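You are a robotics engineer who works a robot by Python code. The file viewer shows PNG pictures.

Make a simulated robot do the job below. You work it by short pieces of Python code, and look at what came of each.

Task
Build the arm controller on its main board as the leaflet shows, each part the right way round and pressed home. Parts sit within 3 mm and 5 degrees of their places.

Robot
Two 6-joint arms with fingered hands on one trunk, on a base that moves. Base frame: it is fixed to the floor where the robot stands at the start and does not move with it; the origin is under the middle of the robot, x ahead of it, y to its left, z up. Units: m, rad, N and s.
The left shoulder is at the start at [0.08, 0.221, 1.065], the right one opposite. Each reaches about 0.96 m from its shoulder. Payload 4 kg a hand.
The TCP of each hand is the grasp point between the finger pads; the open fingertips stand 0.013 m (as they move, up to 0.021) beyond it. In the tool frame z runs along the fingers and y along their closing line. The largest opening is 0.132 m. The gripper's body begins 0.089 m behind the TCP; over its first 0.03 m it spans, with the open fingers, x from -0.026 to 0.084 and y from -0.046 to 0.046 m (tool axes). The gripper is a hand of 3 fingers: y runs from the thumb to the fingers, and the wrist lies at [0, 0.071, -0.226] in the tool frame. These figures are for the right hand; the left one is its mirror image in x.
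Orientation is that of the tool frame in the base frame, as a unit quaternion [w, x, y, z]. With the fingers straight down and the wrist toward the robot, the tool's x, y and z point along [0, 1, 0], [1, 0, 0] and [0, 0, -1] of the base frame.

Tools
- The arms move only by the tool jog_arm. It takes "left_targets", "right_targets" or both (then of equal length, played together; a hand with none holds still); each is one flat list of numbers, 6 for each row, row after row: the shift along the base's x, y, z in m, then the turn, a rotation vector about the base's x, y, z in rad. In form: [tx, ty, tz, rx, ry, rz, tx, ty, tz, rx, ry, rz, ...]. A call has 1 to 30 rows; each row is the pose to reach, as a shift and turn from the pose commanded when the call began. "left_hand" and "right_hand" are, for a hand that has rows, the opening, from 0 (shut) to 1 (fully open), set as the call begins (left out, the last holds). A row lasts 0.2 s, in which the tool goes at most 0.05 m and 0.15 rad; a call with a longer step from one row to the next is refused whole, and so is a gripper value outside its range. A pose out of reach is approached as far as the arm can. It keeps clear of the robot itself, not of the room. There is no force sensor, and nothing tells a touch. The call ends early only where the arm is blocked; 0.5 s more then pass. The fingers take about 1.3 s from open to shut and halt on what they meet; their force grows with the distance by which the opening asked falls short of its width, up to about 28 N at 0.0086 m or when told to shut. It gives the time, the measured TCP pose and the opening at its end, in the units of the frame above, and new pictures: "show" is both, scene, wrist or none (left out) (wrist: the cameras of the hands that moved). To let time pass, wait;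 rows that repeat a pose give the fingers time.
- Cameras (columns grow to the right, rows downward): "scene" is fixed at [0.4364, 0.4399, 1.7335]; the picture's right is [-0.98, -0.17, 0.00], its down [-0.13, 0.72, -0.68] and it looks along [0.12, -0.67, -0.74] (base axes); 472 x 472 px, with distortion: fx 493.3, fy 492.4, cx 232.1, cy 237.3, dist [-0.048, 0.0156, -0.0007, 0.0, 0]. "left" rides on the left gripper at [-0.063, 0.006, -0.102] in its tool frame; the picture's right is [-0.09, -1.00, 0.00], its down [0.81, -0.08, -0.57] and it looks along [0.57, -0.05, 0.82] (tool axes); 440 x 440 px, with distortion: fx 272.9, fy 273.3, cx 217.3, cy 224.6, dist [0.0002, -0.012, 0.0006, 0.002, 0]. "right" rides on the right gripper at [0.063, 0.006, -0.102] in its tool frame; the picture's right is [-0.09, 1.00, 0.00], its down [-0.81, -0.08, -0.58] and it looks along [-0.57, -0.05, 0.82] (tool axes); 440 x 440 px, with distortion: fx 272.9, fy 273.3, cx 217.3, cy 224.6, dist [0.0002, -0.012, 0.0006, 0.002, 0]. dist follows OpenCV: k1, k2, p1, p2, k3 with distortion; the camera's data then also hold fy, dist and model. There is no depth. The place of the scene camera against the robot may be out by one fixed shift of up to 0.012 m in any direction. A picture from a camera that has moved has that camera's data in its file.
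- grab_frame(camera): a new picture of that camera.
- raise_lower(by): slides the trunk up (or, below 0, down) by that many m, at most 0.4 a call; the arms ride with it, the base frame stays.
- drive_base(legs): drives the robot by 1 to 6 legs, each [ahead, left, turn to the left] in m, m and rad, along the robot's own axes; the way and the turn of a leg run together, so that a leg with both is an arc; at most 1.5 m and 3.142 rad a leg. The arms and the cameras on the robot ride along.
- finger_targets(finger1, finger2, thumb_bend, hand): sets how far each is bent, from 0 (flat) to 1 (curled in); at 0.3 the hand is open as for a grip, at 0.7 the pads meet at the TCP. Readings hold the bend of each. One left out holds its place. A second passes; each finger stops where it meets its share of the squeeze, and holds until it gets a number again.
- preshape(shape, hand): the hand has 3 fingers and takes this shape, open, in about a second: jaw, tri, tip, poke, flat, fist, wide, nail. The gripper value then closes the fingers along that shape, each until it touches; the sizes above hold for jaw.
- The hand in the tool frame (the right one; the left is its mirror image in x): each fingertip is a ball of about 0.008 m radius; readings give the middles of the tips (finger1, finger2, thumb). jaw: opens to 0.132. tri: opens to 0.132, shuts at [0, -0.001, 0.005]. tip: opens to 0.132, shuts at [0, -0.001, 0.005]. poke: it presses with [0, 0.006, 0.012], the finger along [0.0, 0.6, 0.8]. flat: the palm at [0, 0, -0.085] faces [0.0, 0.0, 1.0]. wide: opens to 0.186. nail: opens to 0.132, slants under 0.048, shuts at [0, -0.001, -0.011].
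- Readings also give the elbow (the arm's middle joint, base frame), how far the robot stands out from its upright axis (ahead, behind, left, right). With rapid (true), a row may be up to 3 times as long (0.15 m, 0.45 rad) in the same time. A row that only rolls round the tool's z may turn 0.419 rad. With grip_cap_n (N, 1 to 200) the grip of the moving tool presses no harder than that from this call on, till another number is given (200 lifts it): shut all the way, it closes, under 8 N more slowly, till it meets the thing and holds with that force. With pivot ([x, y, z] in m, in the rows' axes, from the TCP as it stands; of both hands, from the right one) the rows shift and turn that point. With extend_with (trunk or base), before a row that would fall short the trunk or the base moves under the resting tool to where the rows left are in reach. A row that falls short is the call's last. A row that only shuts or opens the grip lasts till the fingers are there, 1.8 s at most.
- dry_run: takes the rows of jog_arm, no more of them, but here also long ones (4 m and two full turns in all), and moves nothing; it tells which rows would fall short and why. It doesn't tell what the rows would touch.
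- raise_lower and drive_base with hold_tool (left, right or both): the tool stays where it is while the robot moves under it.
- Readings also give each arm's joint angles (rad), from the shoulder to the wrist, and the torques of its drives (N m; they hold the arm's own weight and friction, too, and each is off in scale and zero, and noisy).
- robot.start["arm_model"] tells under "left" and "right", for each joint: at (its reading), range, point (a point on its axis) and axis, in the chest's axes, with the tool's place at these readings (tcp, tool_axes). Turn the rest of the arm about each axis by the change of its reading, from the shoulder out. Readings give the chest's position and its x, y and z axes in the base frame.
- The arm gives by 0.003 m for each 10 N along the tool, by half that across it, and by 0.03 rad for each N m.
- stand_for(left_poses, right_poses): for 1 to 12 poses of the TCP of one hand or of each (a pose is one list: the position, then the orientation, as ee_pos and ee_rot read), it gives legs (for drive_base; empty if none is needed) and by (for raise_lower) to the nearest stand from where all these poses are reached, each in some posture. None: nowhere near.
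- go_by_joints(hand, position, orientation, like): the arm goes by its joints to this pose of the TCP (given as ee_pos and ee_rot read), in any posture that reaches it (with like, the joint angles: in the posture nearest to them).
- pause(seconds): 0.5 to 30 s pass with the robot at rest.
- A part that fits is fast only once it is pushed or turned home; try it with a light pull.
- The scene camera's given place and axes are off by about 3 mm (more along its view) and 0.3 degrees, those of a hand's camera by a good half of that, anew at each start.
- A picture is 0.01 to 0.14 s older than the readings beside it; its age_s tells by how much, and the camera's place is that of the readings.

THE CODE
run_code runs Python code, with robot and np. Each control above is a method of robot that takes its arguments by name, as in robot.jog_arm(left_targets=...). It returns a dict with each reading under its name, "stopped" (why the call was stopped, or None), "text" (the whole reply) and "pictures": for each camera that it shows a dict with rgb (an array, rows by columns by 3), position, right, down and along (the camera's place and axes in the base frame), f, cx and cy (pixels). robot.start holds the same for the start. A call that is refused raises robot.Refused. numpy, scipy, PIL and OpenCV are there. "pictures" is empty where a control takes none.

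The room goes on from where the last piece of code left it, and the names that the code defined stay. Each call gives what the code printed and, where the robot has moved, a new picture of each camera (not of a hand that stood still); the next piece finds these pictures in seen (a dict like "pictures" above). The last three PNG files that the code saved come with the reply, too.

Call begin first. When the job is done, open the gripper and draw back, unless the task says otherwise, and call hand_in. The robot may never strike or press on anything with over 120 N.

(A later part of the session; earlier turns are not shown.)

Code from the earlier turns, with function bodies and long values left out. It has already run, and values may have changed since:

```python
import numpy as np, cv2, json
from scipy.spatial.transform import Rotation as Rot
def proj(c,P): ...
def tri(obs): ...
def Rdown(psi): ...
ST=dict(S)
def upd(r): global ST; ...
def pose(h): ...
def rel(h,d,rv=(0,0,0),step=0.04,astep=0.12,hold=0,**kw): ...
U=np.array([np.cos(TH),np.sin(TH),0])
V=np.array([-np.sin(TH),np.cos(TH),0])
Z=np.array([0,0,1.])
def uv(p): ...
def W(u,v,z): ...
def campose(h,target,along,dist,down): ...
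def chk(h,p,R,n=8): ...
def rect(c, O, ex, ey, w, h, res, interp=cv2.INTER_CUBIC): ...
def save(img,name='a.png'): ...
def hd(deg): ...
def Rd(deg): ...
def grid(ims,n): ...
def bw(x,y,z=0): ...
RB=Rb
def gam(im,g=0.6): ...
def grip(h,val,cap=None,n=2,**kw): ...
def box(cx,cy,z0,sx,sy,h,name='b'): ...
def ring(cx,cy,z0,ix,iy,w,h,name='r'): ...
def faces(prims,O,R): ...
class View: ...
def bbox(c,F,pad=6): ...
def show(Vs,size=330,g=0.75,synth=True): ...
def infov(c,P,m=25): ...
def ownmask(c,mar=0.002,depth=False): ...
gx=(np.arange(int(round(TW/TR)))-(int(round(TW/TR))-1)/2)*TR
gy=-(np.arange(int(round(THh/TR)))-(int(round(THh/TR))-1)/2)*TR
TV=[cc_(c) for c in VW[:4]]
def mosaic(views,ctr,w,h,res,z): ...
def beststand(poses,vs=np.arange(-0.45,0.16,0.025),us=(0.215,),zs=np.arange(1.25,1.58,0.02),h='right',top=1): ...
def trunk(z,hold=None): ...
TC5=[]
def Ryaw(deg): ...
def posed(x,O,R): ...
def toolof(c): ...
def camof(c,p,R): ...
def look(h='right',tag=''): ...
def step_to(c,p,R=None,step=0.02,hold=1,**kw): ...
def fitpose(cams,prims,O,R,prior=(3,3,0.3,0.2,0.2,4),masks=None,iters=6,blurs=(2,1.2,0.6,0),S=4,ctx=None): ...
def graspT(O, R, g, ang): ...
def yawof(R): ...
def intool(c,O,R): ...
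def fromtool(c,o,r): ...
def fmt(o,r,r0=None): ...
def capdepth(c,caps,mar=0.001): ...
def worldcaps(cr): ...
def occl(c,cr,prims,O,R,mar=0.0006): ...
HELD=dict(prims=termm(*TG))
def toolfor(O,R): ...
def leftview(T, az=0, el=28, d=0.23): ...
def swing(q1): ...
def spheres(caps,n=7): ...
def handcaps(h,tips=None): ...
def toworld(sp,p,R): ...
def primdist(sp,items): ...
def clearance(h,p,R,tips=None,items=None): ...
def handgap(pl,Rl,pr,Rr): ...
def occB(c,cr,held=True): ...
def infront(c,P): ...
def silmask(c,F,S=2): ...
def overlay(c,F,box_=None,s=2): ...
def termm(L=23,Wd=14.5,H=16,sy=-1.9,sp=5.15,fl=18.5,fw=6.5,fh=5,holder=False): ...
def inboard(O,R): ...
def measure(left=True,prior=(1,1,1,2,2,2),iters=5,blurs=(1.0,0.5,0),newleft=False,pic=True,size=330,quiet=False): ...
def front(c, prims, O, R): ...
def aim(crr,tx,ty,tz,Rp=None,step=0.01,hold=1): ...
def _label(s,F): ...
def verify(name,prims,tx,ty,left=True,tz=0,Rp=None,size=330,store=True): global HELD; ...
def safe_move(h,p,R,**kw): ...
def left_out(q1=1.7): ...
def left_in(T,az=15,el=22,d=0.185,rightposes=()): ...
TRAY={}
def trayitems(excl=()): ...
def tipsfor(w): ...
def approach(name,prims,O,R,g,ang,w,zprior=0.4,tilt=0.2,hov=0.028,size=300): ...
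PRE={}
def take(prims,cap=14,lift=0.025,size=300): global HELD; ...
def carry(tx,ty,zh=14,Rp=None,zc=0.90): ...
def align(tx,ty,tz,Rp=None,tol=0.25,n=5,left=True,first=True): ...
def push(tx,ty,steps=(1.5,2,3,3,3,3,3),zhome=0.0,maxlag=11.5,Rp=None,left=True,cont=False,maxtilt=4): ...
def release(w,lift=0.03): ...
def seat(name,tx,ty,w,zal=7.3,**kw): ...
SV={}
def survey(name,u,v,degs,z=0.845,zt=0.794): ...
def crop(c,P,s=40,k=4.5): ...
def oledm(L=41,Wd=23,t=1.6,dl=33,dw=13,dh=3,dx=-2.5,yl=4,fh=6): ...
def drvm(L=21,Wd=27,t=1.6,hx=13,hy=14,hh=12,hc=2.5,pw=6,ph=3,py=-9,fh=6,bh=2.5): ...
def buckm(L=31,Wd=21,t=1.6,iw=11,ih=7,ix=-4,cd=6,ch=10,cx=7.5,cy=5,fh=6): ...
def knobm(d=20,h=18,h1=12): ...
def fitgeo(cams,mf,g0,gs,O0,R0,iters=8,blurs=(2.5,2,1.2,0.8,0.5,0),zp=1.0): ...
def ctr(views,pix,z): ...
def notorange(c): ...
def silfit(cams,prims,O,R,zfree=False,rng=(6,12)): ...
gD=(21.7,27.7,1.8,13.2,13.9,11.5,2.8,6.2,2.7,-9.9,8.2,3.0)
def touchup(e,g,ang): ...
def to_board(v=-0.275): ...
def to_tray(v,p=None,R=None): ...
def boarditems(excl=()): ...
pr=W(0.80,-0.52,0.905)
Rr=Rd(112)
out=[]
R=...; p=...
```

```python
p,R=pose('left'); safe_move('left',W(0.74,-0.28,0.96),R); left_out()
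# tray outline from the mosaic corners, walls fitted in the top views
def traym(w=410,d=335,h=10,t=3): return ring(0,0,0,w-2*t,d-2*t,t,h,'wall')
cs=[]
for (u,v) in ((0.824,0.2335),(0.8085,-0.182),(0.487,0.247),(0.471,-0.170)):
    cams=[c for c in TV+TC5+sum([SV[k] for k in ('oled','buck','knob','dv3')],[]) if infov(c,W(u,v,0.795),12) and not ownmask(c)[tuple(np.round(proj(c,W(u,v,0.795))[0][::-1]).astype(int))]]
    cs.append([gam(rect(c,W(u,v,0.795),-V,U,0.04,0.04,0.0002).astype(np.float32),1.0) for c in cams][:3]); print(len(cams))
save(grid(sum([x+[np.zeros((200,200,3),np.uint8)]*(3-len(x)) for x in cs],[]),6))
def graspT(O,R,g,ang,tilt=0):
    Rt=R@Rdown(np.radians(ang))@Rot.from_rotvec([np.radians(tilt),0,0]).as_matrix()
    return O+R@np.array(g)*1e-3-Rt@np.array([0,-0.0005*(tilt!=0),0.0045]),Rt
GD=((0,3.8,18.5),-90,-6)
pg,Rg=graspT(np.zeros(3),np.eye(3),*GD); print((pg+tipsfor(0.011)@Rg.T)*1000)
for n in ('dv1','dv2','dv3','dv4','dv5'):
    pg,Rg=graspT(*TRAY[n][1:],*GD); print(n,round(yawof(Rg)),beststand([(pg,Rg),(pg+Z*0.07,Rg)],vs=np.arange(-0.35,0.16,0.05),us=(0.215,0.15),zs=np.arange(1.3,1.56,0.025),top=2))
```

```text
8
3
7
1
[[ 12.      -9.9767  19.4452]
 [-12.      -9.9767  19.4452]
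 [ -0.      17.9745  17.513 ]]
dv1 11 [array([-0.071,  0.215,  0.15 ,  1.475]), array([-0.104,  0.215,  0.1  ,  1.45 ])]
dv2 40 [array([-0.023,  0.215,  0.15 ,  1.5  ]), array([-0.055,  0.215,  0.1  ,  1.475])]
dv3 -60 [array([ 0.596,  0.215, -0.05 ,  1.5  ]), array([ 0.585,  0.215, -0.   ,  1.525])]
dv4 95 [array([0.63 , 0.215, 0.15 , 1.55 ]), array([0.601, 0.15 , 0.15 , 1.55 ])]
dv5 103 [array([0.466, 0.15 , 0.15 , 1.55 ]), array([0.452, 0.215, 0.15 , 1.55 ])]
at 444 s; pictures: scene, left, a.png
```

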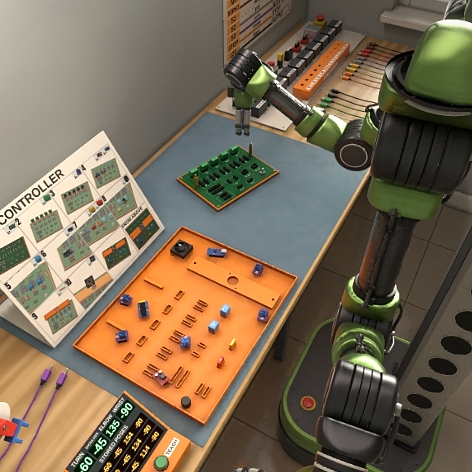

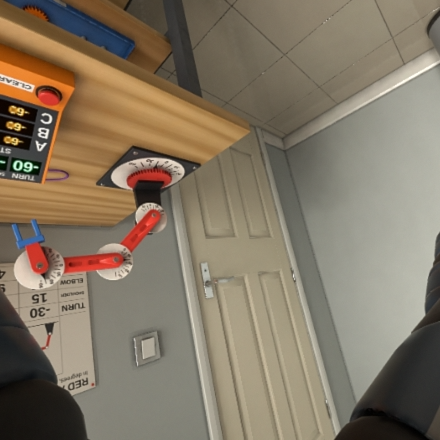

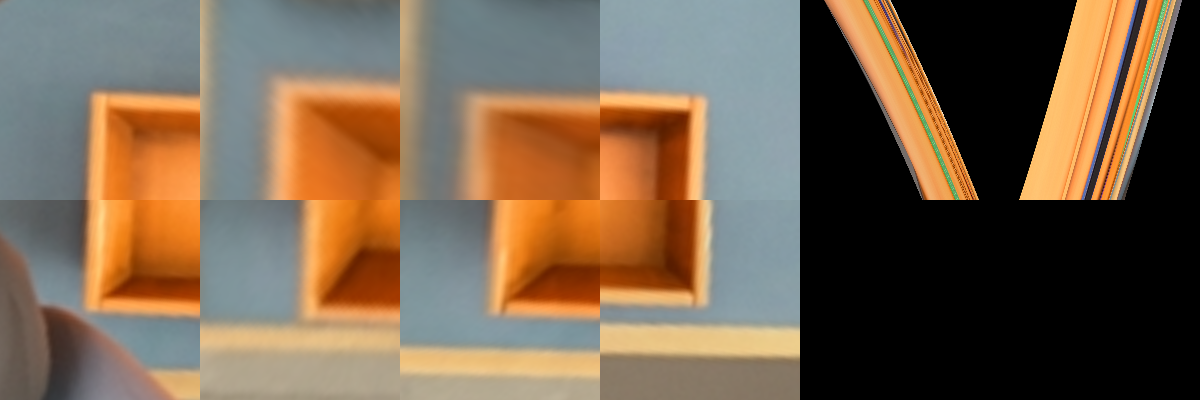

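```python
def fingercaps(tips,shape='jaw'):
    caps=[]
    for i,t in enumerate(np.array(tips)):
        if i<2:
            dip=t+[0,0.018,-0.0145]; pip=np.array([t[0],0.048+0.62*(t[1]-0.015),-0.042+0.16*(t[1]-0.015)]); mcp=np.array([t[0],0.028,-0.098])
            if t[1]>0.04: dip=t+[0,0.018-0.2*(t[1]-0.04),-0.0145-0.12*(t[1]-0.04)]; pip=np.array([t[0],0.063+0.3*(t[1]-0.04),-0.046-0.2*(t[1]-0.04)])
            caps+=[(t,dip,0.008),(dip,pip,0.0092),(pip,mcp,0.011)]+[(t+[s,0.0005,0.0082],t+[s,0.007,0.004],0.0016) for s in (-0.003,0.003)]
        else:
            a=-t[1]; pip=np.array([0,-0.050-0.5*(a-0.016),-0.043-0.1*(a-0.016)]); mcp=np.array([0,-0.03,-0.098])
            caps+=[(t,t+(pip-t)*.45,0.0086),(t+(pip-t)*.45,pip,0.0098),(pip,mcp,0.0125)]+[(t+[s,-0.0032,0.0086],t+[s,-0.008,0.004],0.0016) for s in (-0.003,0.003)]
    return caps
TCn=W(0.6471,0.0324,0.7845); TRm=Ryaw(-2.1)
def tb(u,v,su,sv,h,n):   # box on the tray at table coordinates
    d=TRm.T@(W(u,v,0)-TCn)*1000; return box(d[0],d[1],0,sv,su,h,n)
hold=[tb(0.637+0.0018*k,0.0075+0.0478*k+s*0.0086,25,7,7.5,'hD') for k in range(5) for s in (-1,1)]+[tb(0.697+0.0017*k,0.0066+0.0478*k,12,24,7.5,'hT') for k in range(5)]
hold+=[tb(0.5815+s*0.0086,0.184,7,43,7.5,'hC') for s in (-1,1)]+[tb(0.579,0.111+s*0.013,17,7,7.5,'hB') for s in (-1,1)]+[tb(0.525+s*0.008,0.186,7,26,7.5,'hO') for s in (-1,1)]
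hold+=[tb(0.773,0.147,53,8,7,'rail'),tb(0.768,0.008,53,8,7,'rail')]
TRAY['tray']=(ring(0,0,0,412,333,3,13.5,'wall')+hold+[box(0,0,-5,418,339,5,'floor')],TCn,TRm)
TRAY['bridge']=([box(0,0,0,45,232,5,'br')],W(0.606,-0.087,0.7845),Ryaw(-2))
TRAY['fan']=([box(0,0,0,44,44,18,'fan')],W(0.765,-0.112,0.7845),Ryaw(-2))
TRAY['nano']=([box(0,0,0,47,21,15,'nano')],W(0.683,-0.146,0.7845),Ryaw(108))
for n,(u,v,sx,sy) in dict(R1=(0.578,0.048,20,16),R2=(0.5765,0.0,20,16),F1=(0.5235,0.117,19,6),F2=(0.5215,0.068,19,6)).items(): TRAY[n]=([box(0,0,0,sx,sy,23,n)],W(u,v,0.7845),Ryaw(-2))
im=mosaic(TV,(0.655,0.035),0.45,0.36,0.0005,0.792)
for k,(prims,O,R) in TRAY.items():
    for p in prims:
        q=uv(O+np.c_[p['poly'],np.zeros(len(p['poly']))]@R.T); cv2.polylines(im,[np.round(np.c_[450-(q[:,1]-0.035)/5e-4,360-(q[:,0]-0.655)/5e-4]).astype(np.int32)],True,(0,0,0),1)
save(im)
for n in ('dv1','dv2','dv3','dv4','dv5'):
    print(n)
    for nm,G,w in (('Ysink',GD,0.019),('X+',((0,0,11.3),0,0),0.029),('X-',((0,0,11.3),180,0),0.029)):
        pg,Rg=graspT(*TRAY[n][1:],*G); print('  ',nm,round(yawof(Rg)),clearance('right',pg,Rg,tips=tipsfor(w),items=trayitems([n])))
```

```text
dv1
   Ysink 11 (-1.6, 'tray:wall', 8)
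   X+ 101 (0.9, 'tray:floor', 3)
   X- -79 (-6.0, 'tray:wall', 0)
dv2
   Ysink 40 (7.9, 'tray:floor', 13)
   X+ 130 (-2.5, 'tray:rail', 10)
   X- -50 (-2.3, 'tray:rail', 5)
dv3
   Ysink -60 (4.6, 'tray:hD', 4)
   X+ 30 (-3.8, 'tray:hD', 5)
   X- -150 (0.3, 'tray:hD', 10)
dv4
   Ysink 95 (-2.8, 'tray:wall', 10)
   X+ 185 (1.9, 'tray:floor', 3)
   X- 5 (1.9, 'tray:floor', 3)
dv5
   Ysink 103 (-1.0, 'tray:wall', 4)
   X+ 193 (-7.4, 'tray:wall', 0)
   X- 13 (-7.8, 'tray:wall', 10)
at 444 s; pictures: a.png
```

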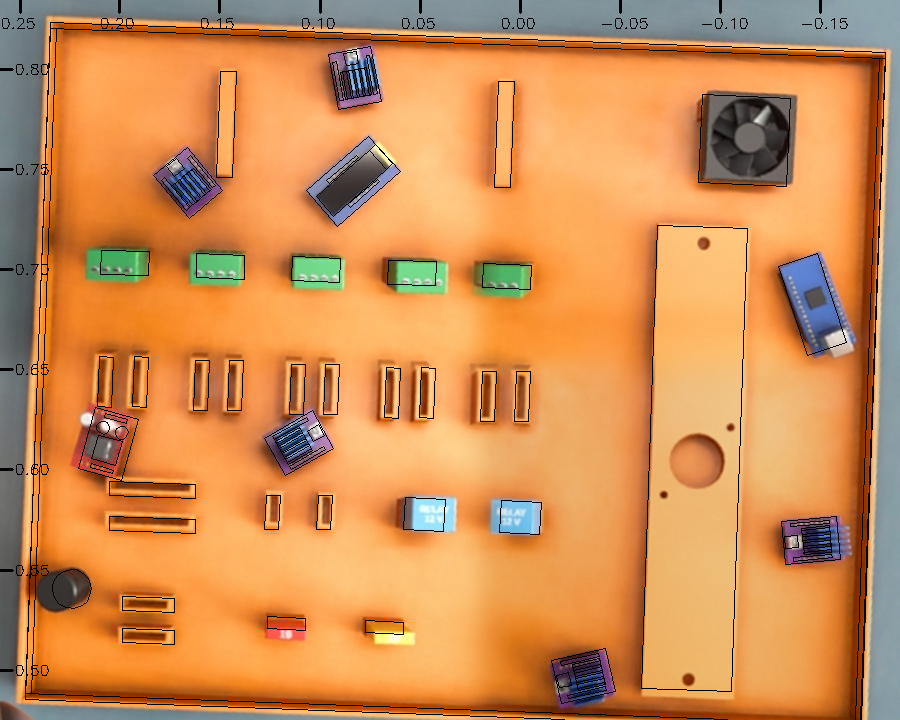

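```python
def approach(name,prims,O,R,G,w,zprior=0.5,hov=0.028,size=260,sil=True,minclr=0,items=None):
    pg,Rg=graspT(O,R,*G)
    safe_move('right',np.r_[pg[:2],max(pg[2]+0.06,min(pose('right')[0][2],0.9))],Rg)
    if ST['right_shape']!='jaw': upd(robot.preshape(shape='jaw',hand='right'))
    grip('right',w/0.132,n=2); safe_move('right',pg+Z*hov,Rg,hold=1)
    def fp(c,O,R,pr,bl,it): return fitpose([c],prims,O,R,prior=pr,masks=[occl(c,c,prims,O,R)],iters=it,blurs=bl)
    c=look(); O_,R_=O,R
    if sil: O,R=silfit([c],prims,O,R,rng=(3,6))
    O,R,x,sd,Vs=fp(c,O,R,(3,3,zprior,.2,.2,5),(1.5,1.2,0.6,0),7); print('hover shift',np.round(uv(O-O_)*1000,1),round(yawof(R)-yawof(R_),1))
    pg,Rg=graspT(O,R,*G); cl=clearance('right',pg,Rg,items=items or trayitems([name])); print('clr',cl)
    save(show(Vs,size)); assert cl[0]>minclr
    step_to(c,pg+Z*0.011,Rg); c=look()
    O,R,x,sd,Vs1=fp(c,O,R,(2,2,zprior,.2,.2,3),(1.5,1,0.5,0),5); pg,Rg=graspT(O,R,*G)
    step_to(c,pg+Z*0.003,Rg,step=0.005)
    for k in range(3):
        c=look(); O,R,x,sd,Vs2=fp(c,O,R,(2,2,0.6,.2,.2,3),(1,0.5,0),4)
        pg,Rg=graspT(O,R,*G); pt,Rt=toolof(c); e=Rt.T@(pg-pt)*1000; print('grasp err (tool)',np.round(e,2),'at',uv(O),round(yawof(R),1),'w',ST['right_grip_width'])
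        if k==2 or (np.abs(e[:2]).max()<0.8 and -1.0<e[2]<0.6): break
        rel('right',pg-pt,hold=1,step=0.004)
    TRAY[name]=(prims,O,R); PRE.update(name=name,c=c,Vs=Vs+Vs2); PRE['o'],PRE['r']=intool(c,O,R); save(show(Vs+Vs2,size)); return e
GX=((-1.0,2.8,18.2),0,-2); GXm=((1.0,2.8,18.2),180,-2)
for n,G in (('dv1',GX),('dv2',GX),('dv3',GXm),('dv4',GX)):
    pg,Rg=graspT(*TRAY[n][1:],*G); print(n,round(yawof(Rg)),clearance('right',pg,Rg,tips=tipsfor(0.018),items=trayitems([n])),clearance('right',pg,Rg,tips=tipsfor(0.018),items=[x for x in trayitems() if x[0]==n]))
pg,Rg=graspT(*TRAY['dv4'][1:],*GX); print(chk('right',pg,Rg))
safe_move('right',W(0.62,-0.25,0.90),Rd(170))
e=approach('dv4',*TRAY['dv4'],GX,0.018)
```

```text
dv1 101 (6.8, 'tray:wall', 5) (2.5, 'dv1:pcb', 5)
dv2 130 (2.0, 'tray:rail', 13) (2.5, 'dv2:pcb', 5)
dv3 -150 (3.5, 'tray:hB', 8) (2.5, 'dv3:pcb', 0)
dv4 185 (2.4, 'tray:wall', 0) (2.5, 'dv4:pcb', 5)
(0.24, array([-1.02,  0.08,  0.  ,  1.83, -0.52, -1.48, -2.27]))
hover shift [-0.2 -1.6 -0.5] 0.3
clr (0.8, 'tray:wall', 0)
grasp err (tool) [-0.11  0.57  2.6 ] at [ 0.5648 -0.1464  0.7844] -85.2 w 0.0166
grasp err (tool) [ 0.32  0.34 -0.68] at [ 0.5651 -0.146   0.7847] -85.2 w 0.0166
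at 452 s; pictures: scene, right, a.png
```

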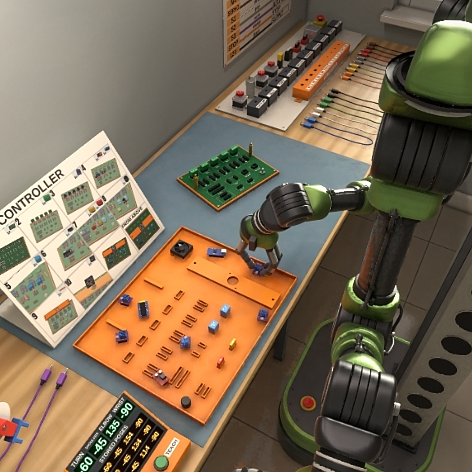

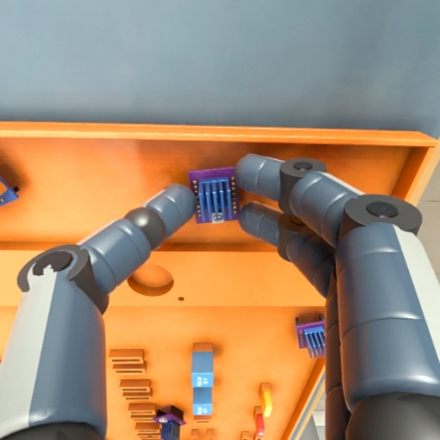

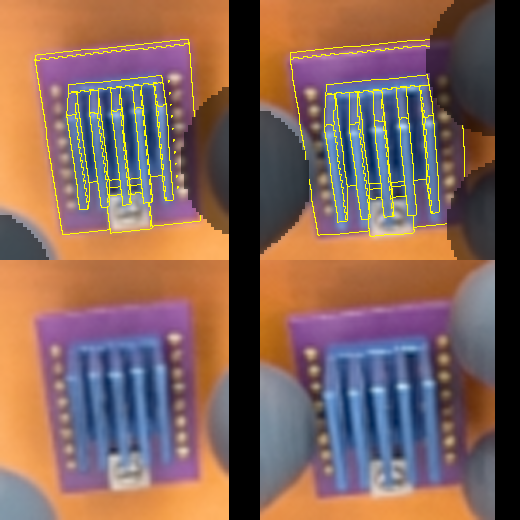

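```python
take(drvm(*gD),cap=8,lift=0.03,size=260)
```

```text
w 0.0091 0.0084 tips [[0.0116, 0.0119, 0.0048], [-0.0125, 0.0108, 0.0053], [-0.0001, -0.0111, 0.0028]] before o [-2.45  0.18 22.05] after o [-3.59  0.13 23.03] rot [-1.08 -0.71 -1.65]
at 455 s; pictures: scene, right, a.png
```

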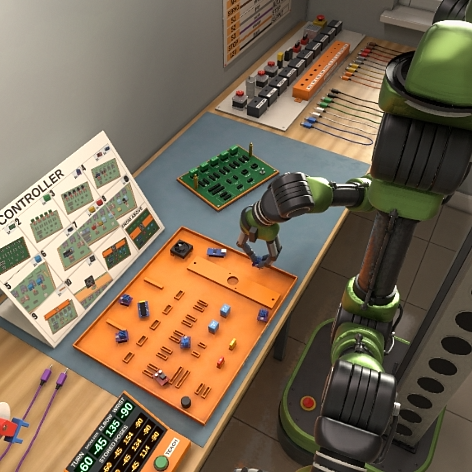

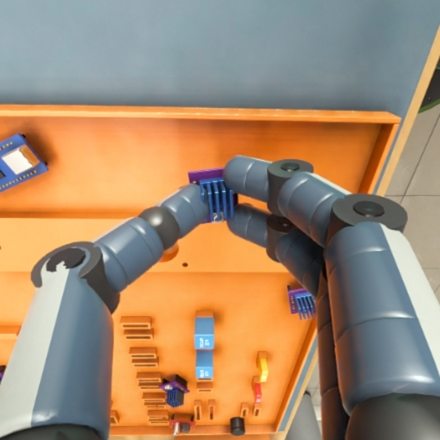

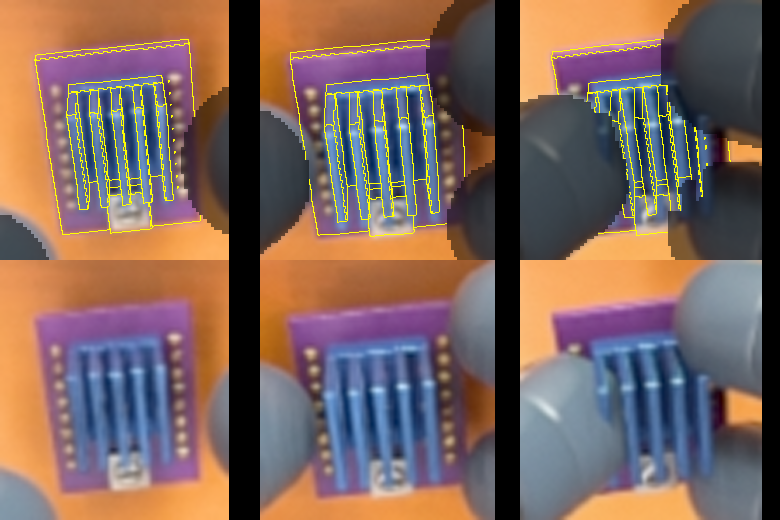

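```python
ZM=0.782
def setdown(u,v,psi,w=0.022,zo=0.7812):
    global HELD
    p,R=pose('right'); safe_move('right',np.r_[p[:2],max(p[2],0.86)],R)
    Rp=Rd(psi)@HELD['r']; Rw=Ryaw(yawof(Rp)); pt,Rt=toolfor(W(u,v,zo),Rw)
    safe_move('right',np.r_[pt[:2],0.86],Rt); safe_move('right',pt+Z*0.008,Rt,step=0.015)
    zs=[]
    for k in range(4): rel('right',[0,0,-0.002],step=0.002,hold=1); zs.append(round((pose('right')[0][2]-pt[2])*1000,1))
    print('setdown',zs); grip('right',w/0.132,n=3); rel('right',[0,0,0.03],step=0.008)
    TRAY[HELD['name']]=(HELD['prims'],W(u,v,ZM+0.001),Rw); HELD={}
print(chk('right',W(0.62,-0.255,0.80),Rd(200)),chk('right',W(0.62,-0.255,0.80),Rd(112)))
setdown(0.62,-0.255,200)
upd(robot.preshape(shape='wide',hand='right')); SV['m']=[]
survey('m',0.62,-0.255,(190,150,120),z=0.822,zt=0.795)
for al,dn in ((-Z,60),(-0.8*Z+hd(70),70),(-0.8*Z+hd(20),20)):
    p,R=campose('right',W(0.62,-0.255,0.795),al,0.16,hd(dn)+Z); m=chk('right',p,R)[0]; cl=clearance('right',p,R,items=boarditems()+trayitems()); print(m,cl)
    if m>0.02 and cl[0]>8: safe_move('right',p,R,hold=1); SV['m'].append(look())
save(grid([crop(c,W(0.62,-0.255,0.795),44,4) for c in SV['m']],3))
```

```text
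(0.2, array([-0.68, -0.09,  0.  ,  1.99, -0.23, -1.23, -2.8 ])) (-0.04, array([-0.78,  0.14,  0.  ,  1.72, -0.73, -2.05, -1.45]))
setdown [np.float64(7.4), np.float64(5.1), np.float64(2.6), np.float64(1.7)]
skip m 120 -0.04
0.03 (47.8, 'tray:wall', 5)
0.08 (38.9, 'fix:mat', 14)
0.08 (14.8, 'tray:wall', 4)
at 473 s; pictures: scene, right, a.png
```

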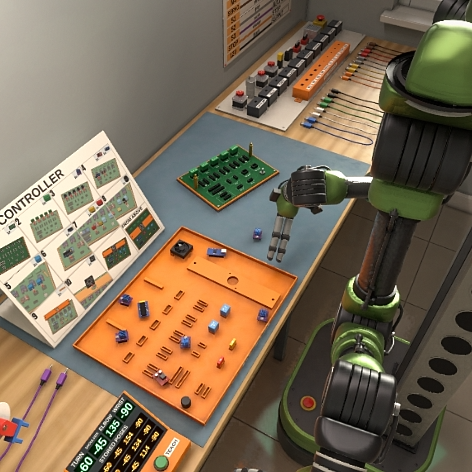

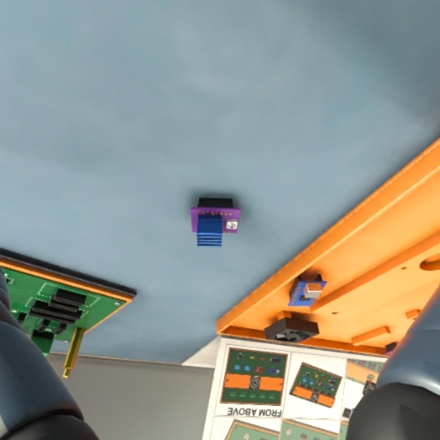

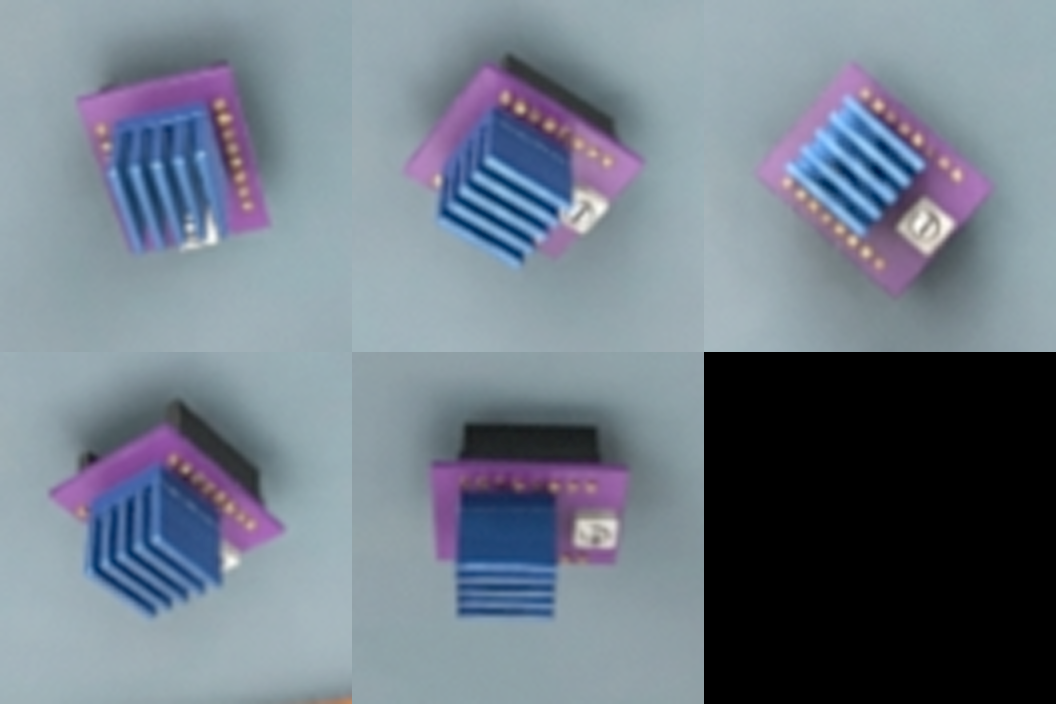

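```python
def drvm(L=21,Wd=27,t=1.6,hx=13,hy=14,hh=12,hc=2.5,pw=6,ph=3,py=-9,fh=8,bh=2.5,ft=1.1,fl=20,fw=2):
    z=7.5+t
    return [box(0,0,7.5,L,Wd,t,'pcb'),box(0,hc,z,hx,hy,bh,'hb'),box(0,py,z,pw,pw,ph,'pot'),box(8.6,0,7.5-fh,fw,fl,fh,'f1'),box(-8.6,0,7.5-fh,fw,fl,fh,'f2')]+[box((k-2)*(hx-ft)/4,hc,z+bh,ft,hy,hh-bh,'fin%d'%(k in (0,4))) for k in range(5)]
def cpix(c,P,xy,col,row,s=44,k=4):
    x,y=np.round(proj(c,P)[0]); return (x-s+(xy[0]-352*col+.5)/k-.5,y-s+(xy[1]-352*row+.5)/k-.5)
Pm=W(0.62,-0.255,0.795); cm=SV['m']
A=tri([(cm[0],cpix(cm[0],Pm,(228,64),0,0)),(cm[1],cpix(cm[1],Pm,(491,67),1,0)),(cm[2],cpix(cm[2],Pm,(853,62),2,0)),(cm[4],cpix(cm[4],Pm,(431,466),1,1))])
Bq=tri([(cm[0],cpix(cm[0],Pm,(270,225),0,0)),(cm[1],cpix(cm[1],Pm,(645,162),1,0)),(cm[2],cpix(cm[2],Pm,(993,187),2,0)),(cm[4],cpix(cm[4],Pm,(630,470),1,1))])
Tp_=tri([(cm[0],cpix(cm[0],Pm,(202,155),0,0)),(cm[1],cpix(cm[1],Pm,(486,158),1,0)),(cm[2],cpix(cm[2],Pm,(848,98),2,0)),(cm[4],cpix(cm[4],Pm,(458,565),1,1)),(cm[3],cpix(cm[3],Pm,(154,540),0,1))])
print(uv(A[0]),uv(Bq[0]),uv(Tp_[0]),np.abs(Tp_[1]).max())
yv=A[0]-Bq[0]; yv[2]=0; yv/=np.linalg.norm(yv); R=np.c_[np.cross(yv,Z),yv,Z]; O=(A[0]+Bq[0])/2-R[:,0]*0.0108-Z*0.0092; print(uv(O),yawof(R))
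g0=(21.6,27.6,1.6,13.5,14,(Tp_[0][2]-A[0][2])*1000,2.8,6,2.7,-9.9,8.2,3,1.2,20,2)
gD,O,R,V2=fitgeo(cm,drvm,g0,(1,1,.3,1,1,1.5,1,1,1,1,1,1,.3,1,.5),O,R,iters=10,blurs=(1.5,1.2,1,0.8,0.5,0.5,0),zp=2); TRAY['dv4']=(drvm(*gD),O,R)
save(show(V2,280,g=.7)[:280])
```

```text
[ 0.6149 -0.2718  0.7919] [ 0.606  -0.2456  0.792 ] [ 0.6183 -0.2665  0.8057] 1.3
[ 0.6207 -0.2552  0.7828] -71.26690371399853
[ 0.6209 -0.2553  0.783 ] -71.5 [ 21.15  27.79   0.86  13.02  13.71  14.38   3.09   6.21   3.18 -10.03   8.26   3.76   1.24  19.63   2.09] shifts 0.5
at 473 s; pictures: a.png
```

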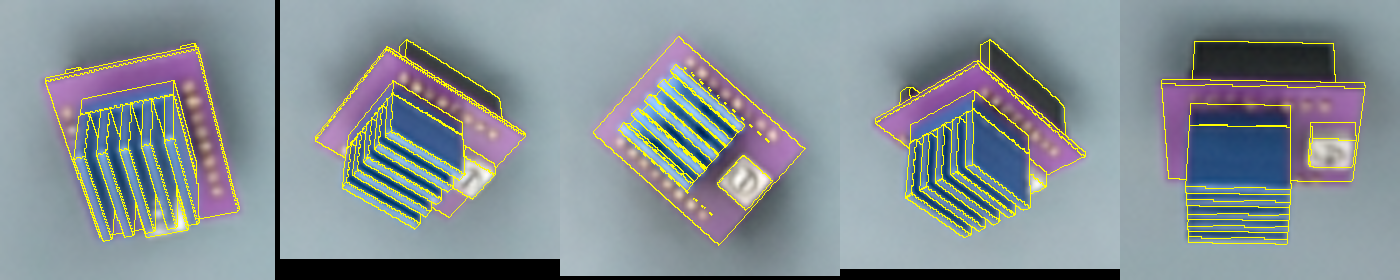

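```python
gD=(21.2,27.7,1.4,13.0,13.8,13.8,3.05,6.2,2.7,-10.0,8.25,3.2,1.22,19.6,2.1); DRV=drvm(*gD)
for n in ('dv1','dv2','dv3','dv4','dv5'): TRAY[n]=(DRV,)+TRAY[n][1:]
GD=((0,4.0,18.7),-90,-5)
for k in (-2,0,2):
    for ex in (0,-4):
        pg,Rg=graspT(bw(0.04*k,0.018,0.0),RB,GD[0],-90,-5+ex); print(k,ex,clearance('right',pg,Rg,tips=tipsfor(0.009)),clearance('right',pg,Rg,tips=tipsfor(0.016)))
p,R=pose('right'); safe_move('right',W(0.62,-0.255,0.87),Rd(150)); trunk(1.42)
safe_move('right',W(0.62,-0.255,0.87),Rd(112))
e=approach('dv4',*TRAY['dv4'],GD,0.018,sil=False)
assert np.abs(e[:2]).max()<1.2 and abs(e[2])<1.3
take(DRV,cap=14,lift=0.03,size=260)
```

```text
-2 0 (2.1, 'fix:sD0b', 3) (0.3, 'T1:body', 10)
-2 -4 (0.7, 'T1:body', 10) (-1.6, 'T1:body', 10)
0 0 (2.1, 'fix:sD2b', 3) (0.3, 'T3:body', 10)
0 -4 (0.7, 'T3:body', 10) (-1.6, 'T3:body', 10)
2 0 (2.1, 'fix:sD4b', 3) (0.3, 'T5:body', 10)
2 -4 (0.7, 'T5:body', 10) (-1.6, 'T5:body', 10)
hover shift [-0.2  0.4  0.2] -0.4
clr (42.5, 'tray:wall', 6)
grasp err (tool) [0.96 0.05 3.25] at [ 0.6211 -0.2547  0.7822] -71.7 w 0.0184
grasp err (tool) [-1.27 -0.35 -0.29] at [ 0.6209 -0.255   0.7823] -71.5 w 0.0184
grasp err (tool) [ 0.19 -0.17  2.25] at [ 0.6209 -0.2552  0.782 ] -71.8 w 0.0184
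Traceback (most recent call last):
  File "code83", line 11, in <module>
    assert np.abs(e[:2]).max()<1.2 and abs(e[2])<1.3
           ^^^^^^^^^^^^^^^^^^^^^^^^^^^^^^^^^^^^^^^^^
AssertionError
at 487 s; pictures: scene, right, left, a.png
```

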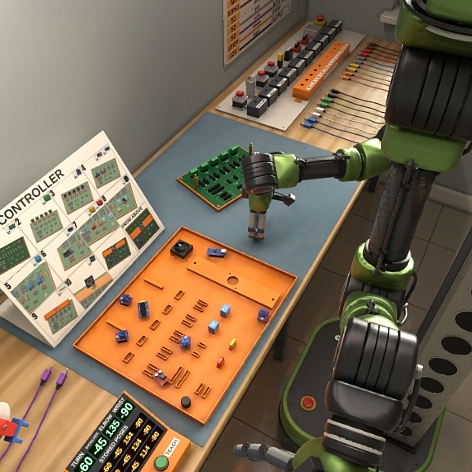

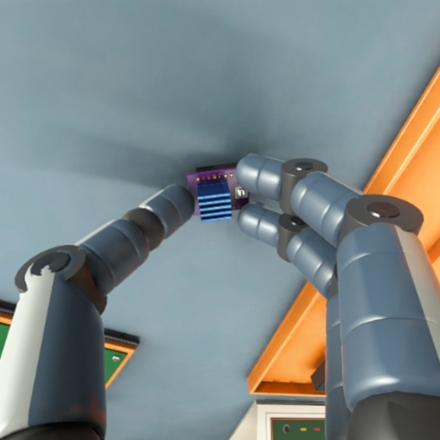

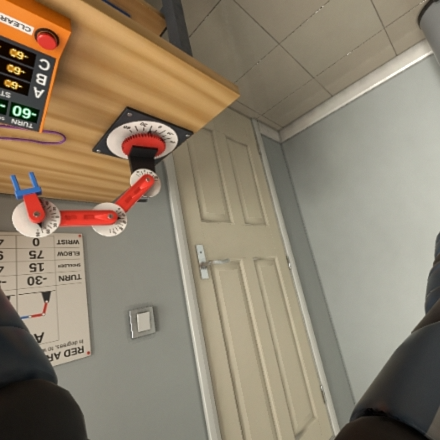

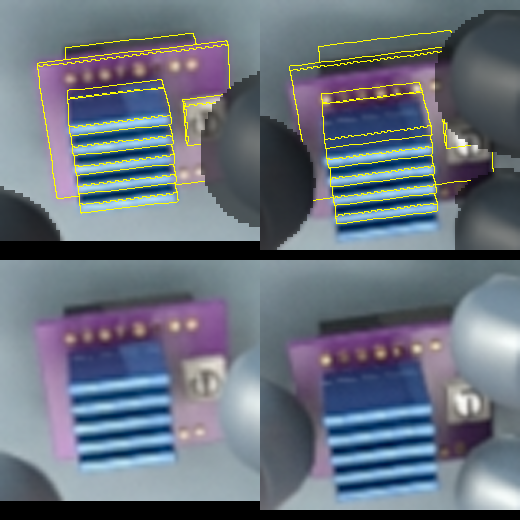

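```python
def hsvof(c):
    h=cv2.cvtColor(c['rgb'].astype(np.float32)/255,cv2.COLOR_RGB2HSV); return h[...,0],h[...,1],h[...,2]
def band(h,a,b,s=8): 
    m=(a+b)/2; d=np.abs((h-m+180)%360-180); return np.clip(((b-a)/2-d)/s+.5,0,1)
def ramp(x,a,b): return np.clip((x-a)/(b-a),0,1)
CLS={'purple':lambda h,s,v:band(h,252,335,14)*ramp(s,.15,.3)*ramp(v,.06,.12),
     'blue':lambda h,s,v:band(h,196,246,10)*ramp(s,.36,.5)*ramp(v,.05,.1),
     'red':lambda h,s,v:band(h,335,372,8)*ramp(s,.25,.42)*ramp(v,.08,.16),
     'yellow':lambda h,s,v:band(h,44,70,6)*ramp(s,.3,.45)*ramp(v,.2,.3),
     'dark':lambda h,s,v:ramp(-s,-.3,-.2)*ramp(-v,-.5,-.38),
     'none':lambda h,s,v:0*h}
def cfit(cams,prims,O,R,cmap,prior,masks,iters=8,blurs=(3,2.5,2,1.5,1,1)):
    # cmap: {class:[prim names]}
    cl=list(cmap); Vs=[]
    for c,m in zip(cams,masks):
        v=View(c,bbox(c,faces(prims,O,R),14),3); sl=(slice(v.bb[1],v.bb[3]),slice(v.bb[0],v.bb[2])); h,s,val=[a[sl] for a in hsvof(c)]
        v.cimg=np.dstack([CLS[k](h,s,val) for k in cl]+[0*h]*(3-len(cl))).astype(np.float32); v.valid=~m[sl]; Vs.append(v)
    def rend(v,x):
        lab=v.label(faces(prims,*posed(x,O,R))); lut=np.zeros((400,3),np.float32)
        for key,i in v.ids.items():
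            for j,k in enumerate(cl):
                if key[0] in cmap[k]: lut[i,j]=1
        return cv2.resize(lut[lab],(v.w,v.h),interpolation=cv2.INTER_AREA)
    x=np.zeros(6); prior=np.array(prior,float); st=[.4,.4,.4,1.2,1.2,1.2]
    for it in range(iters):
        bl=blurs[min(it,len(blurs)-1)]; Hs=np.diag(1/prior**2); g=-x/prior**2
        for v in Vs:
            G=lambda a:cv2.GaussianBlur(a*v.valid[...,None],(0,0),bl)
            m0=rend(v,x); near=cv2.dilate((m0.sum(2)>0.1).astype(np.uint8),np.ones((15,15),np.uint8))[...,None]
            r=G((v.cimg-m0)*near).ravel(); Jc=np.zeros((r.size,6))
            for k in range(6):
                if prior[k]>0.21: d=np.eye(6)[k]*st[k]; Jc[:,k]=G(rend(v,x+d)-rend(v,x-d)).ravel()/(2*st[k])
            w=1/(0.25**2*20); Hs=Hs+w*Jc.T@Jc; g=g+w*Jc.T@r
        x=x+np.linalg.solve(Hs,g)
    return posed(x,O,R)+(x,Vs)
CM={'drv':{'purple':['pcb'],'blue':['hb','fin0','fin1']}}
def cmapof(prims):
    names={p['name'] for p in prims}
    if 'hb' in names: return CM['drv']
    if 'disp' in names: return {'blue':['pcb'],'yellow':['yel']}
    if 'ind' in names: return {'red':['pcb']}
    if 'usb' in names: return {'blue':['pcb']}
    for k in ('red','yellow','blue','dark'):
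        if k+'body' in names: return {k:[k+'body']}
    return None
_fitpose=fitpose
def fitpose(cams,prims,O,R,prior=(3,3,0.3,0.2,0.2,4),masks=None,iters=6,blurs=(2,1.2,0.6,0),S=4,ctx=None):
    cm=cmapof(prims); O0,R0=O,R
    if cm:
        O,R,xc,_=cfit(cams,prims,O,R,cm,prior,masks,iters=6); blurs=(0.8,0.5,0); iters=min(iters,5)
    O,R,x,sd,Vs=_fitpose(cams,prims,O,R,prior,masks,iters,blurs,S,ctx)
    if cm: FITD['fine']=x.copy()
    return O,R,np.r_[(O-O0)*1000,np.degrees(Rot.from_matrix(R@R0.T).as_rotvec())],sd,Vs
FITD={}
c=look(); _,O,R=TRAY['dv4']
O,R,x,sd,Vs=fitpose([c],DRV,O,R,prior=(3,3,0.7,.2,.2,3),masks=[occl(c,c,DRV,O,R)]); print(x,FITD)
pg,Rg=graspT(O,R,*GD); pt,Rt=toolof(c); e=Rt.T@(pg-pt)*1000; print(e,uv(O)); save(show(Vs,300))
TRAY['dv4']=(DRV,O,R); PRE['c']=c
```

```text
[ 1.7685 -0.1746  1.9358  0.      0.      0.1727] {'fine': array([-0.1993,  0.0903,  0.7757,  0.    ,  0.    ,  0.5415])}
[-1.5922 -0.1725  0.3106] [ 0.6226 -0.2548  0.7839]
at 487 s; pictures: a.png
```

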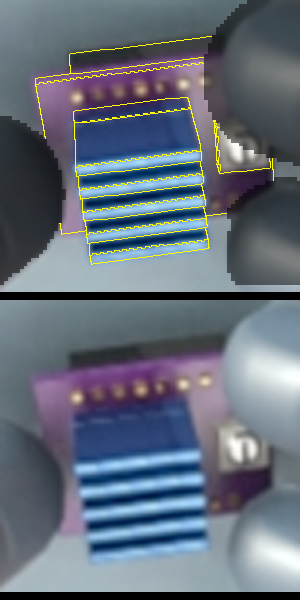

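```python
def touchup(e,G):
    pt,Rt=toolof(PRE['c']); rel('right',Rt@np.array(e)*1e-3,hold=1); prims,O,R=TRAY[PRE['name']]
    c=look(); O,R,x,sd,Vs2=fitpose([c],prims,O,R,prior=(2,2,0.7,.2,.2,3),masks=[occl(c,c,prims,O,R)],iters=4,blurs=(1,0.5,0))
    pg,Rg=graspT(O,R,*G); pt,Rt=toolof(c); e=Rt.T@(pg-pt)*1000; print('grasp err (tool)',np.round(e,2))
    PRE['c']=c; PRE['Vs']=Vs2; PRE['o'],PRE['r']=intool(c,O,R); return e
e=touchup([e[0],e[1],0],GD)
take(DRV,cap=14,lift=0.03,size=300)
```

```text
grasp err (tool) [ 1.14  0.76 -0.79]
w 0.0048 0.0046 tips [[0.0119, 0.0129, 0.0056], [-0.0127, 0.0035, 0.0038], [0.0005, -0.0116, 0.0032]] before o [ 1.19  2.64 22.68] after o [ 3.1   2.26 21.71] rot [ 9.13  5.1  -7.24]
at 491 s; pictures: scene, right, a.png
```

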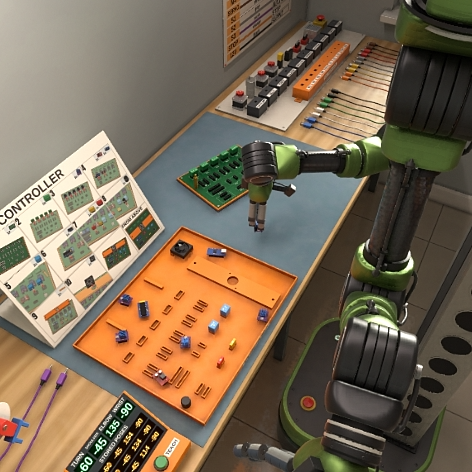

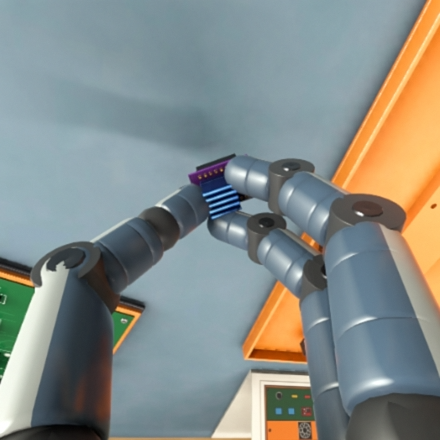

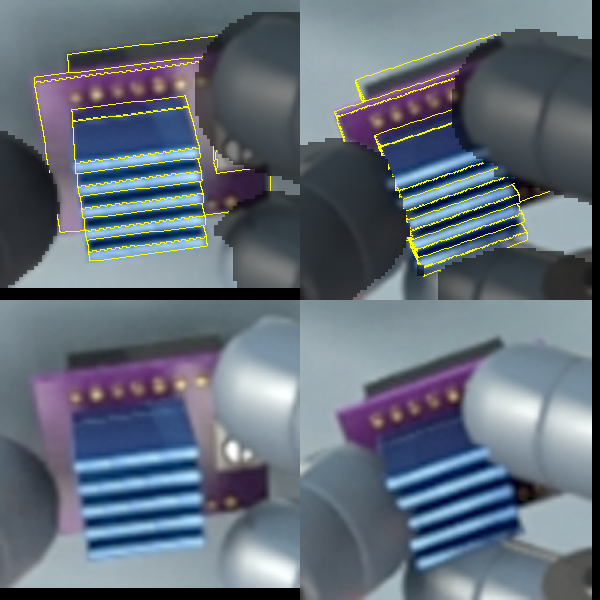

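```python
c=look(); O,R=fromtool(c,HELD['o'],HELD['r'])
O,R,x,sd,Vs=fitpose([c],DRV,O,R,prior=(2,2,1.5,5,5,5),masks=[occl(c,c,DRV,O,R)]); HELD['o'],HELD['r']=intool(c,O,R); print(x)
setdown(0.62,-0.255,122,w=0.02,zo=0.7815)
c=look(); _,O,R=TRAY['dv4']; O,R,x,sd,Vs2=fitpose([c],DRV,O,R,prior=(4,4,0.7,.2,.2,6),masks=[occl(c,c,DRV,O,R)]); print(x,uv(O),yawof(R)); TRAY['dv4']=(DRV,O,R)
save(show(Vs+Vs2,260))
```

```text
[ 0.0056  0.7757 -0.573   2.5072  0.9237  1.4675]
setdown [np.float64(5.7), np.float64(2.7), np.float64(2.6), np.float64(2.2)]
[ 1.6462  1.1769  0.4425  0.      0.     10.9167] [ 0.6212 -0.2534  0.7834] -37.31708017395312
at 499 s; pictures: scene, right, a.png
```

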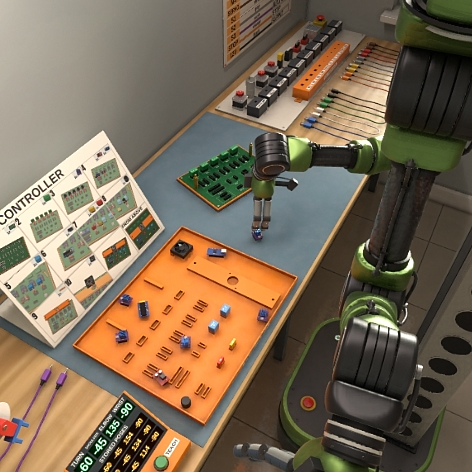

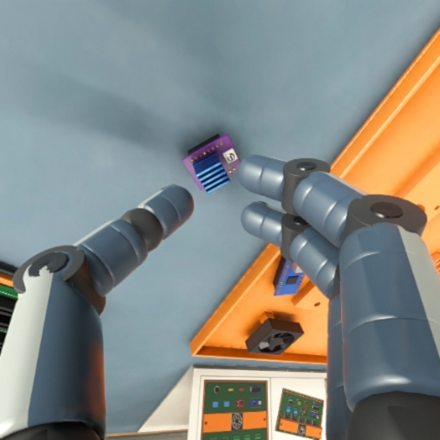

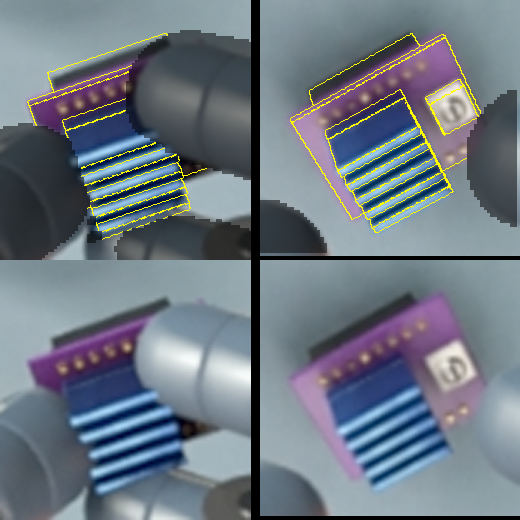

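```python
def take(prims,cap=14,lift=0.025,size=260,w=0.0):
    global HELD
    r=grip('right',w/0.132,cap=cap,n=1 if w==0 else 6); w0=r['right_grip_width']
    r=rel('right',[0,0,lift],step=0.005,hold=1); c=look(); O,R=fromtool(c,PRE['o'],PRE['r'])
    for k in range(2):
        O,R,x,sd,Vs=fitpose([c],prims,O,R,prior=(1.5,1.5,0.7,4,4,4),masks=[occl(c,c,prims,O,R)],iters=5,blurs=(1.5,1,0.5,0) if k==0 else (0.5,0))
    HELD=dict(prims=prims,name=PRE['name']); HELD['o'],HELD['r']=intool(c,O,R); TRAY.pop(PRE['name'],None)
    print('w',w0,r['right_grip_width'],'tips',r['right_fingertips'],'before',fmt(PRE['o'],PRE['r']),'after',fmt(HELD['o'],HELD['r'],PRE['r'])); save(show(PRE['Vs']+Vs,size))
GD=((0,4.0,19.2),-90,-3)
e=approach('dv4',*TRAY['dv4'],GD,0.018,sil=False)
assert np.abs(e[:2]).max()<1.2 and abs(e[2])<1.3
take(DRV,cap=10,lift=0.03,w=0.0075)
```

```text
hover shift [-1.4 -0.6 -0.6] 0.2
clr (45.5, 'tray:wall', 6)
grasp err (tool) [-0.32 -0.47  2.88] at [ 0.6209 -0.2537  0.7834] -36.9 w 0.0179
grasp err (tool) [-0.3 -0.4  0.3] at [ 0.6202 -0.2547  0.7835] -37.1 w 0.0179
w 0.0111 0.0108 tips [[0.0117, 0.0164, 0.0054], [-0.0114, 0.0112, 0.0046], [-0.0004, -0.0124, 0.0027]] before o [-0.27  2.14 24.17] after o [-0.93  1.6  22.14] rot [ 5.35 -2.84 -4.64]
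at 508 s; pictures: scene, right, a.png
```

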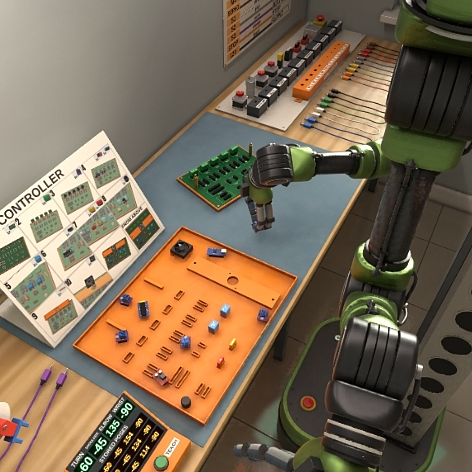

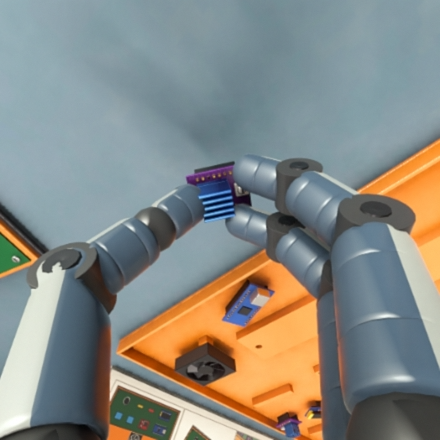

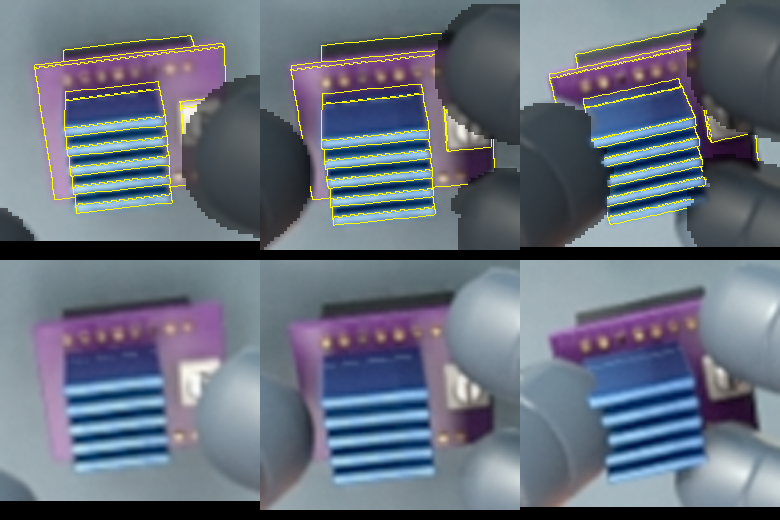

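```python
carry(80,18,zh=16); left_in(bw(0.08,0.018,0.018),10,22,0.19)
crr,O,R=measure(prior=(1.5,1.5,1.5,3,3,3),iters=6,size=400); print(FITD)
```

```text
right clr at home (2.1, 'fix:sD4b', 3) margin 0.32
left clr (26.3, 'fix:pcb', 3) [np.float64(45.6)]
Traceback (most recent call last):
  File "code88", line 3, in <module>
    crr,O,R=measure(prior=(1.5,1.5,1.5,3,3,3),iters=6,size=400); print(FITD)
            ~~~~~~~^^^^^^^^^^^^^^^^^^^^^^^^^^^^^^^^^^^^^^^^^^^^
  File "code57", line 6, in measure
    cr=look('right'); crr,n1=register(cr,occB(cr,cr),levels=(5,3,3,1.6,1.6)); cams=[crr]; n2=None
                             ~~~~~~~~^^^^^^^^^^^^^^^^^^^^^^^^^^^^^^^^^^^^^^^
  File "code42", line 67, in register
    I,M=rectB(cc,occ); M=M*TM
        ~~~~~^^^^^^^^
  File "code42", line 47, in rectB
    P=BO+GP@RB.T; m=proj(c,P).astype(np.float32).reshape(GX.shape+(2,))
                                                         ^^^^^^^^
AttributeError: 'tuple' object has no attribute 'shape'
at 522 s; pictures: scene, right, left
```

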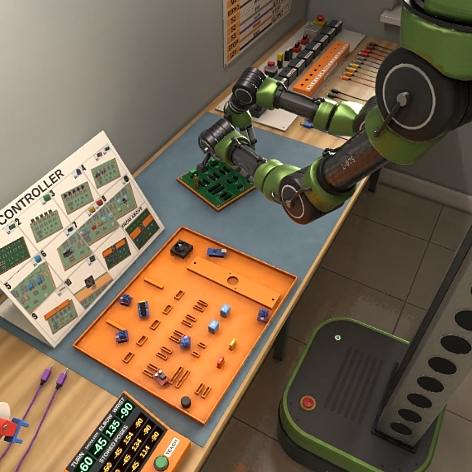

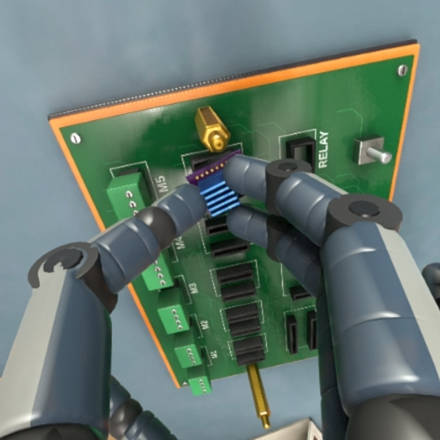

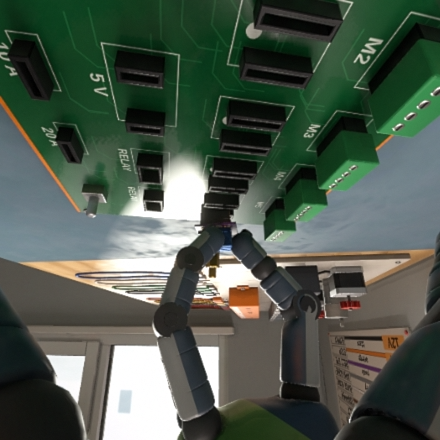

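```python
GXP=GX; GXM=GXm; GX,GY=np.meshgrid(gx,gy)
r=upd(robot.pause(seconds=0.5)); print(ST['right_fingertips'],ST['right_grip_width'])
for k in range(3): crr,O,R=measure(prior=(3,3,2,8,8,8),iters=5,size=400)
```

```text
[[0.013, 0.0123, 0.0059], [-0.0121, 0.0125, 0.0047], [0.0003, -0.0128, 0.0051]] 0.0076
part [79.56 21.1  13.53] [17.25  7.05 -9.77] tcp [79.7  23.58 36.82] slip [  1.8  -1.3  -1.6  -5.  -17.9  -9.8] ncc [0.89 0.8 ] w 0.0076
part [80.91 21.48 13.11] [18.91  4.47  4.87] tcp [79.7  23.56 36.83] slip [-0.5 -1.3 -0.4 -5.3  1.1 13.9] ncc [0.89 0.83] w 0.0076
part [80.74 22.66 13.45] [21.09  4.87  4.18] tcp [79.71 23.55 36.83] slip [ 1.1 -0.6  0.3 -0.8 -2.1 -0.7] ncc [0.89 0.82] w 0.0076
at 522 s; pictures: scene, a.png
```

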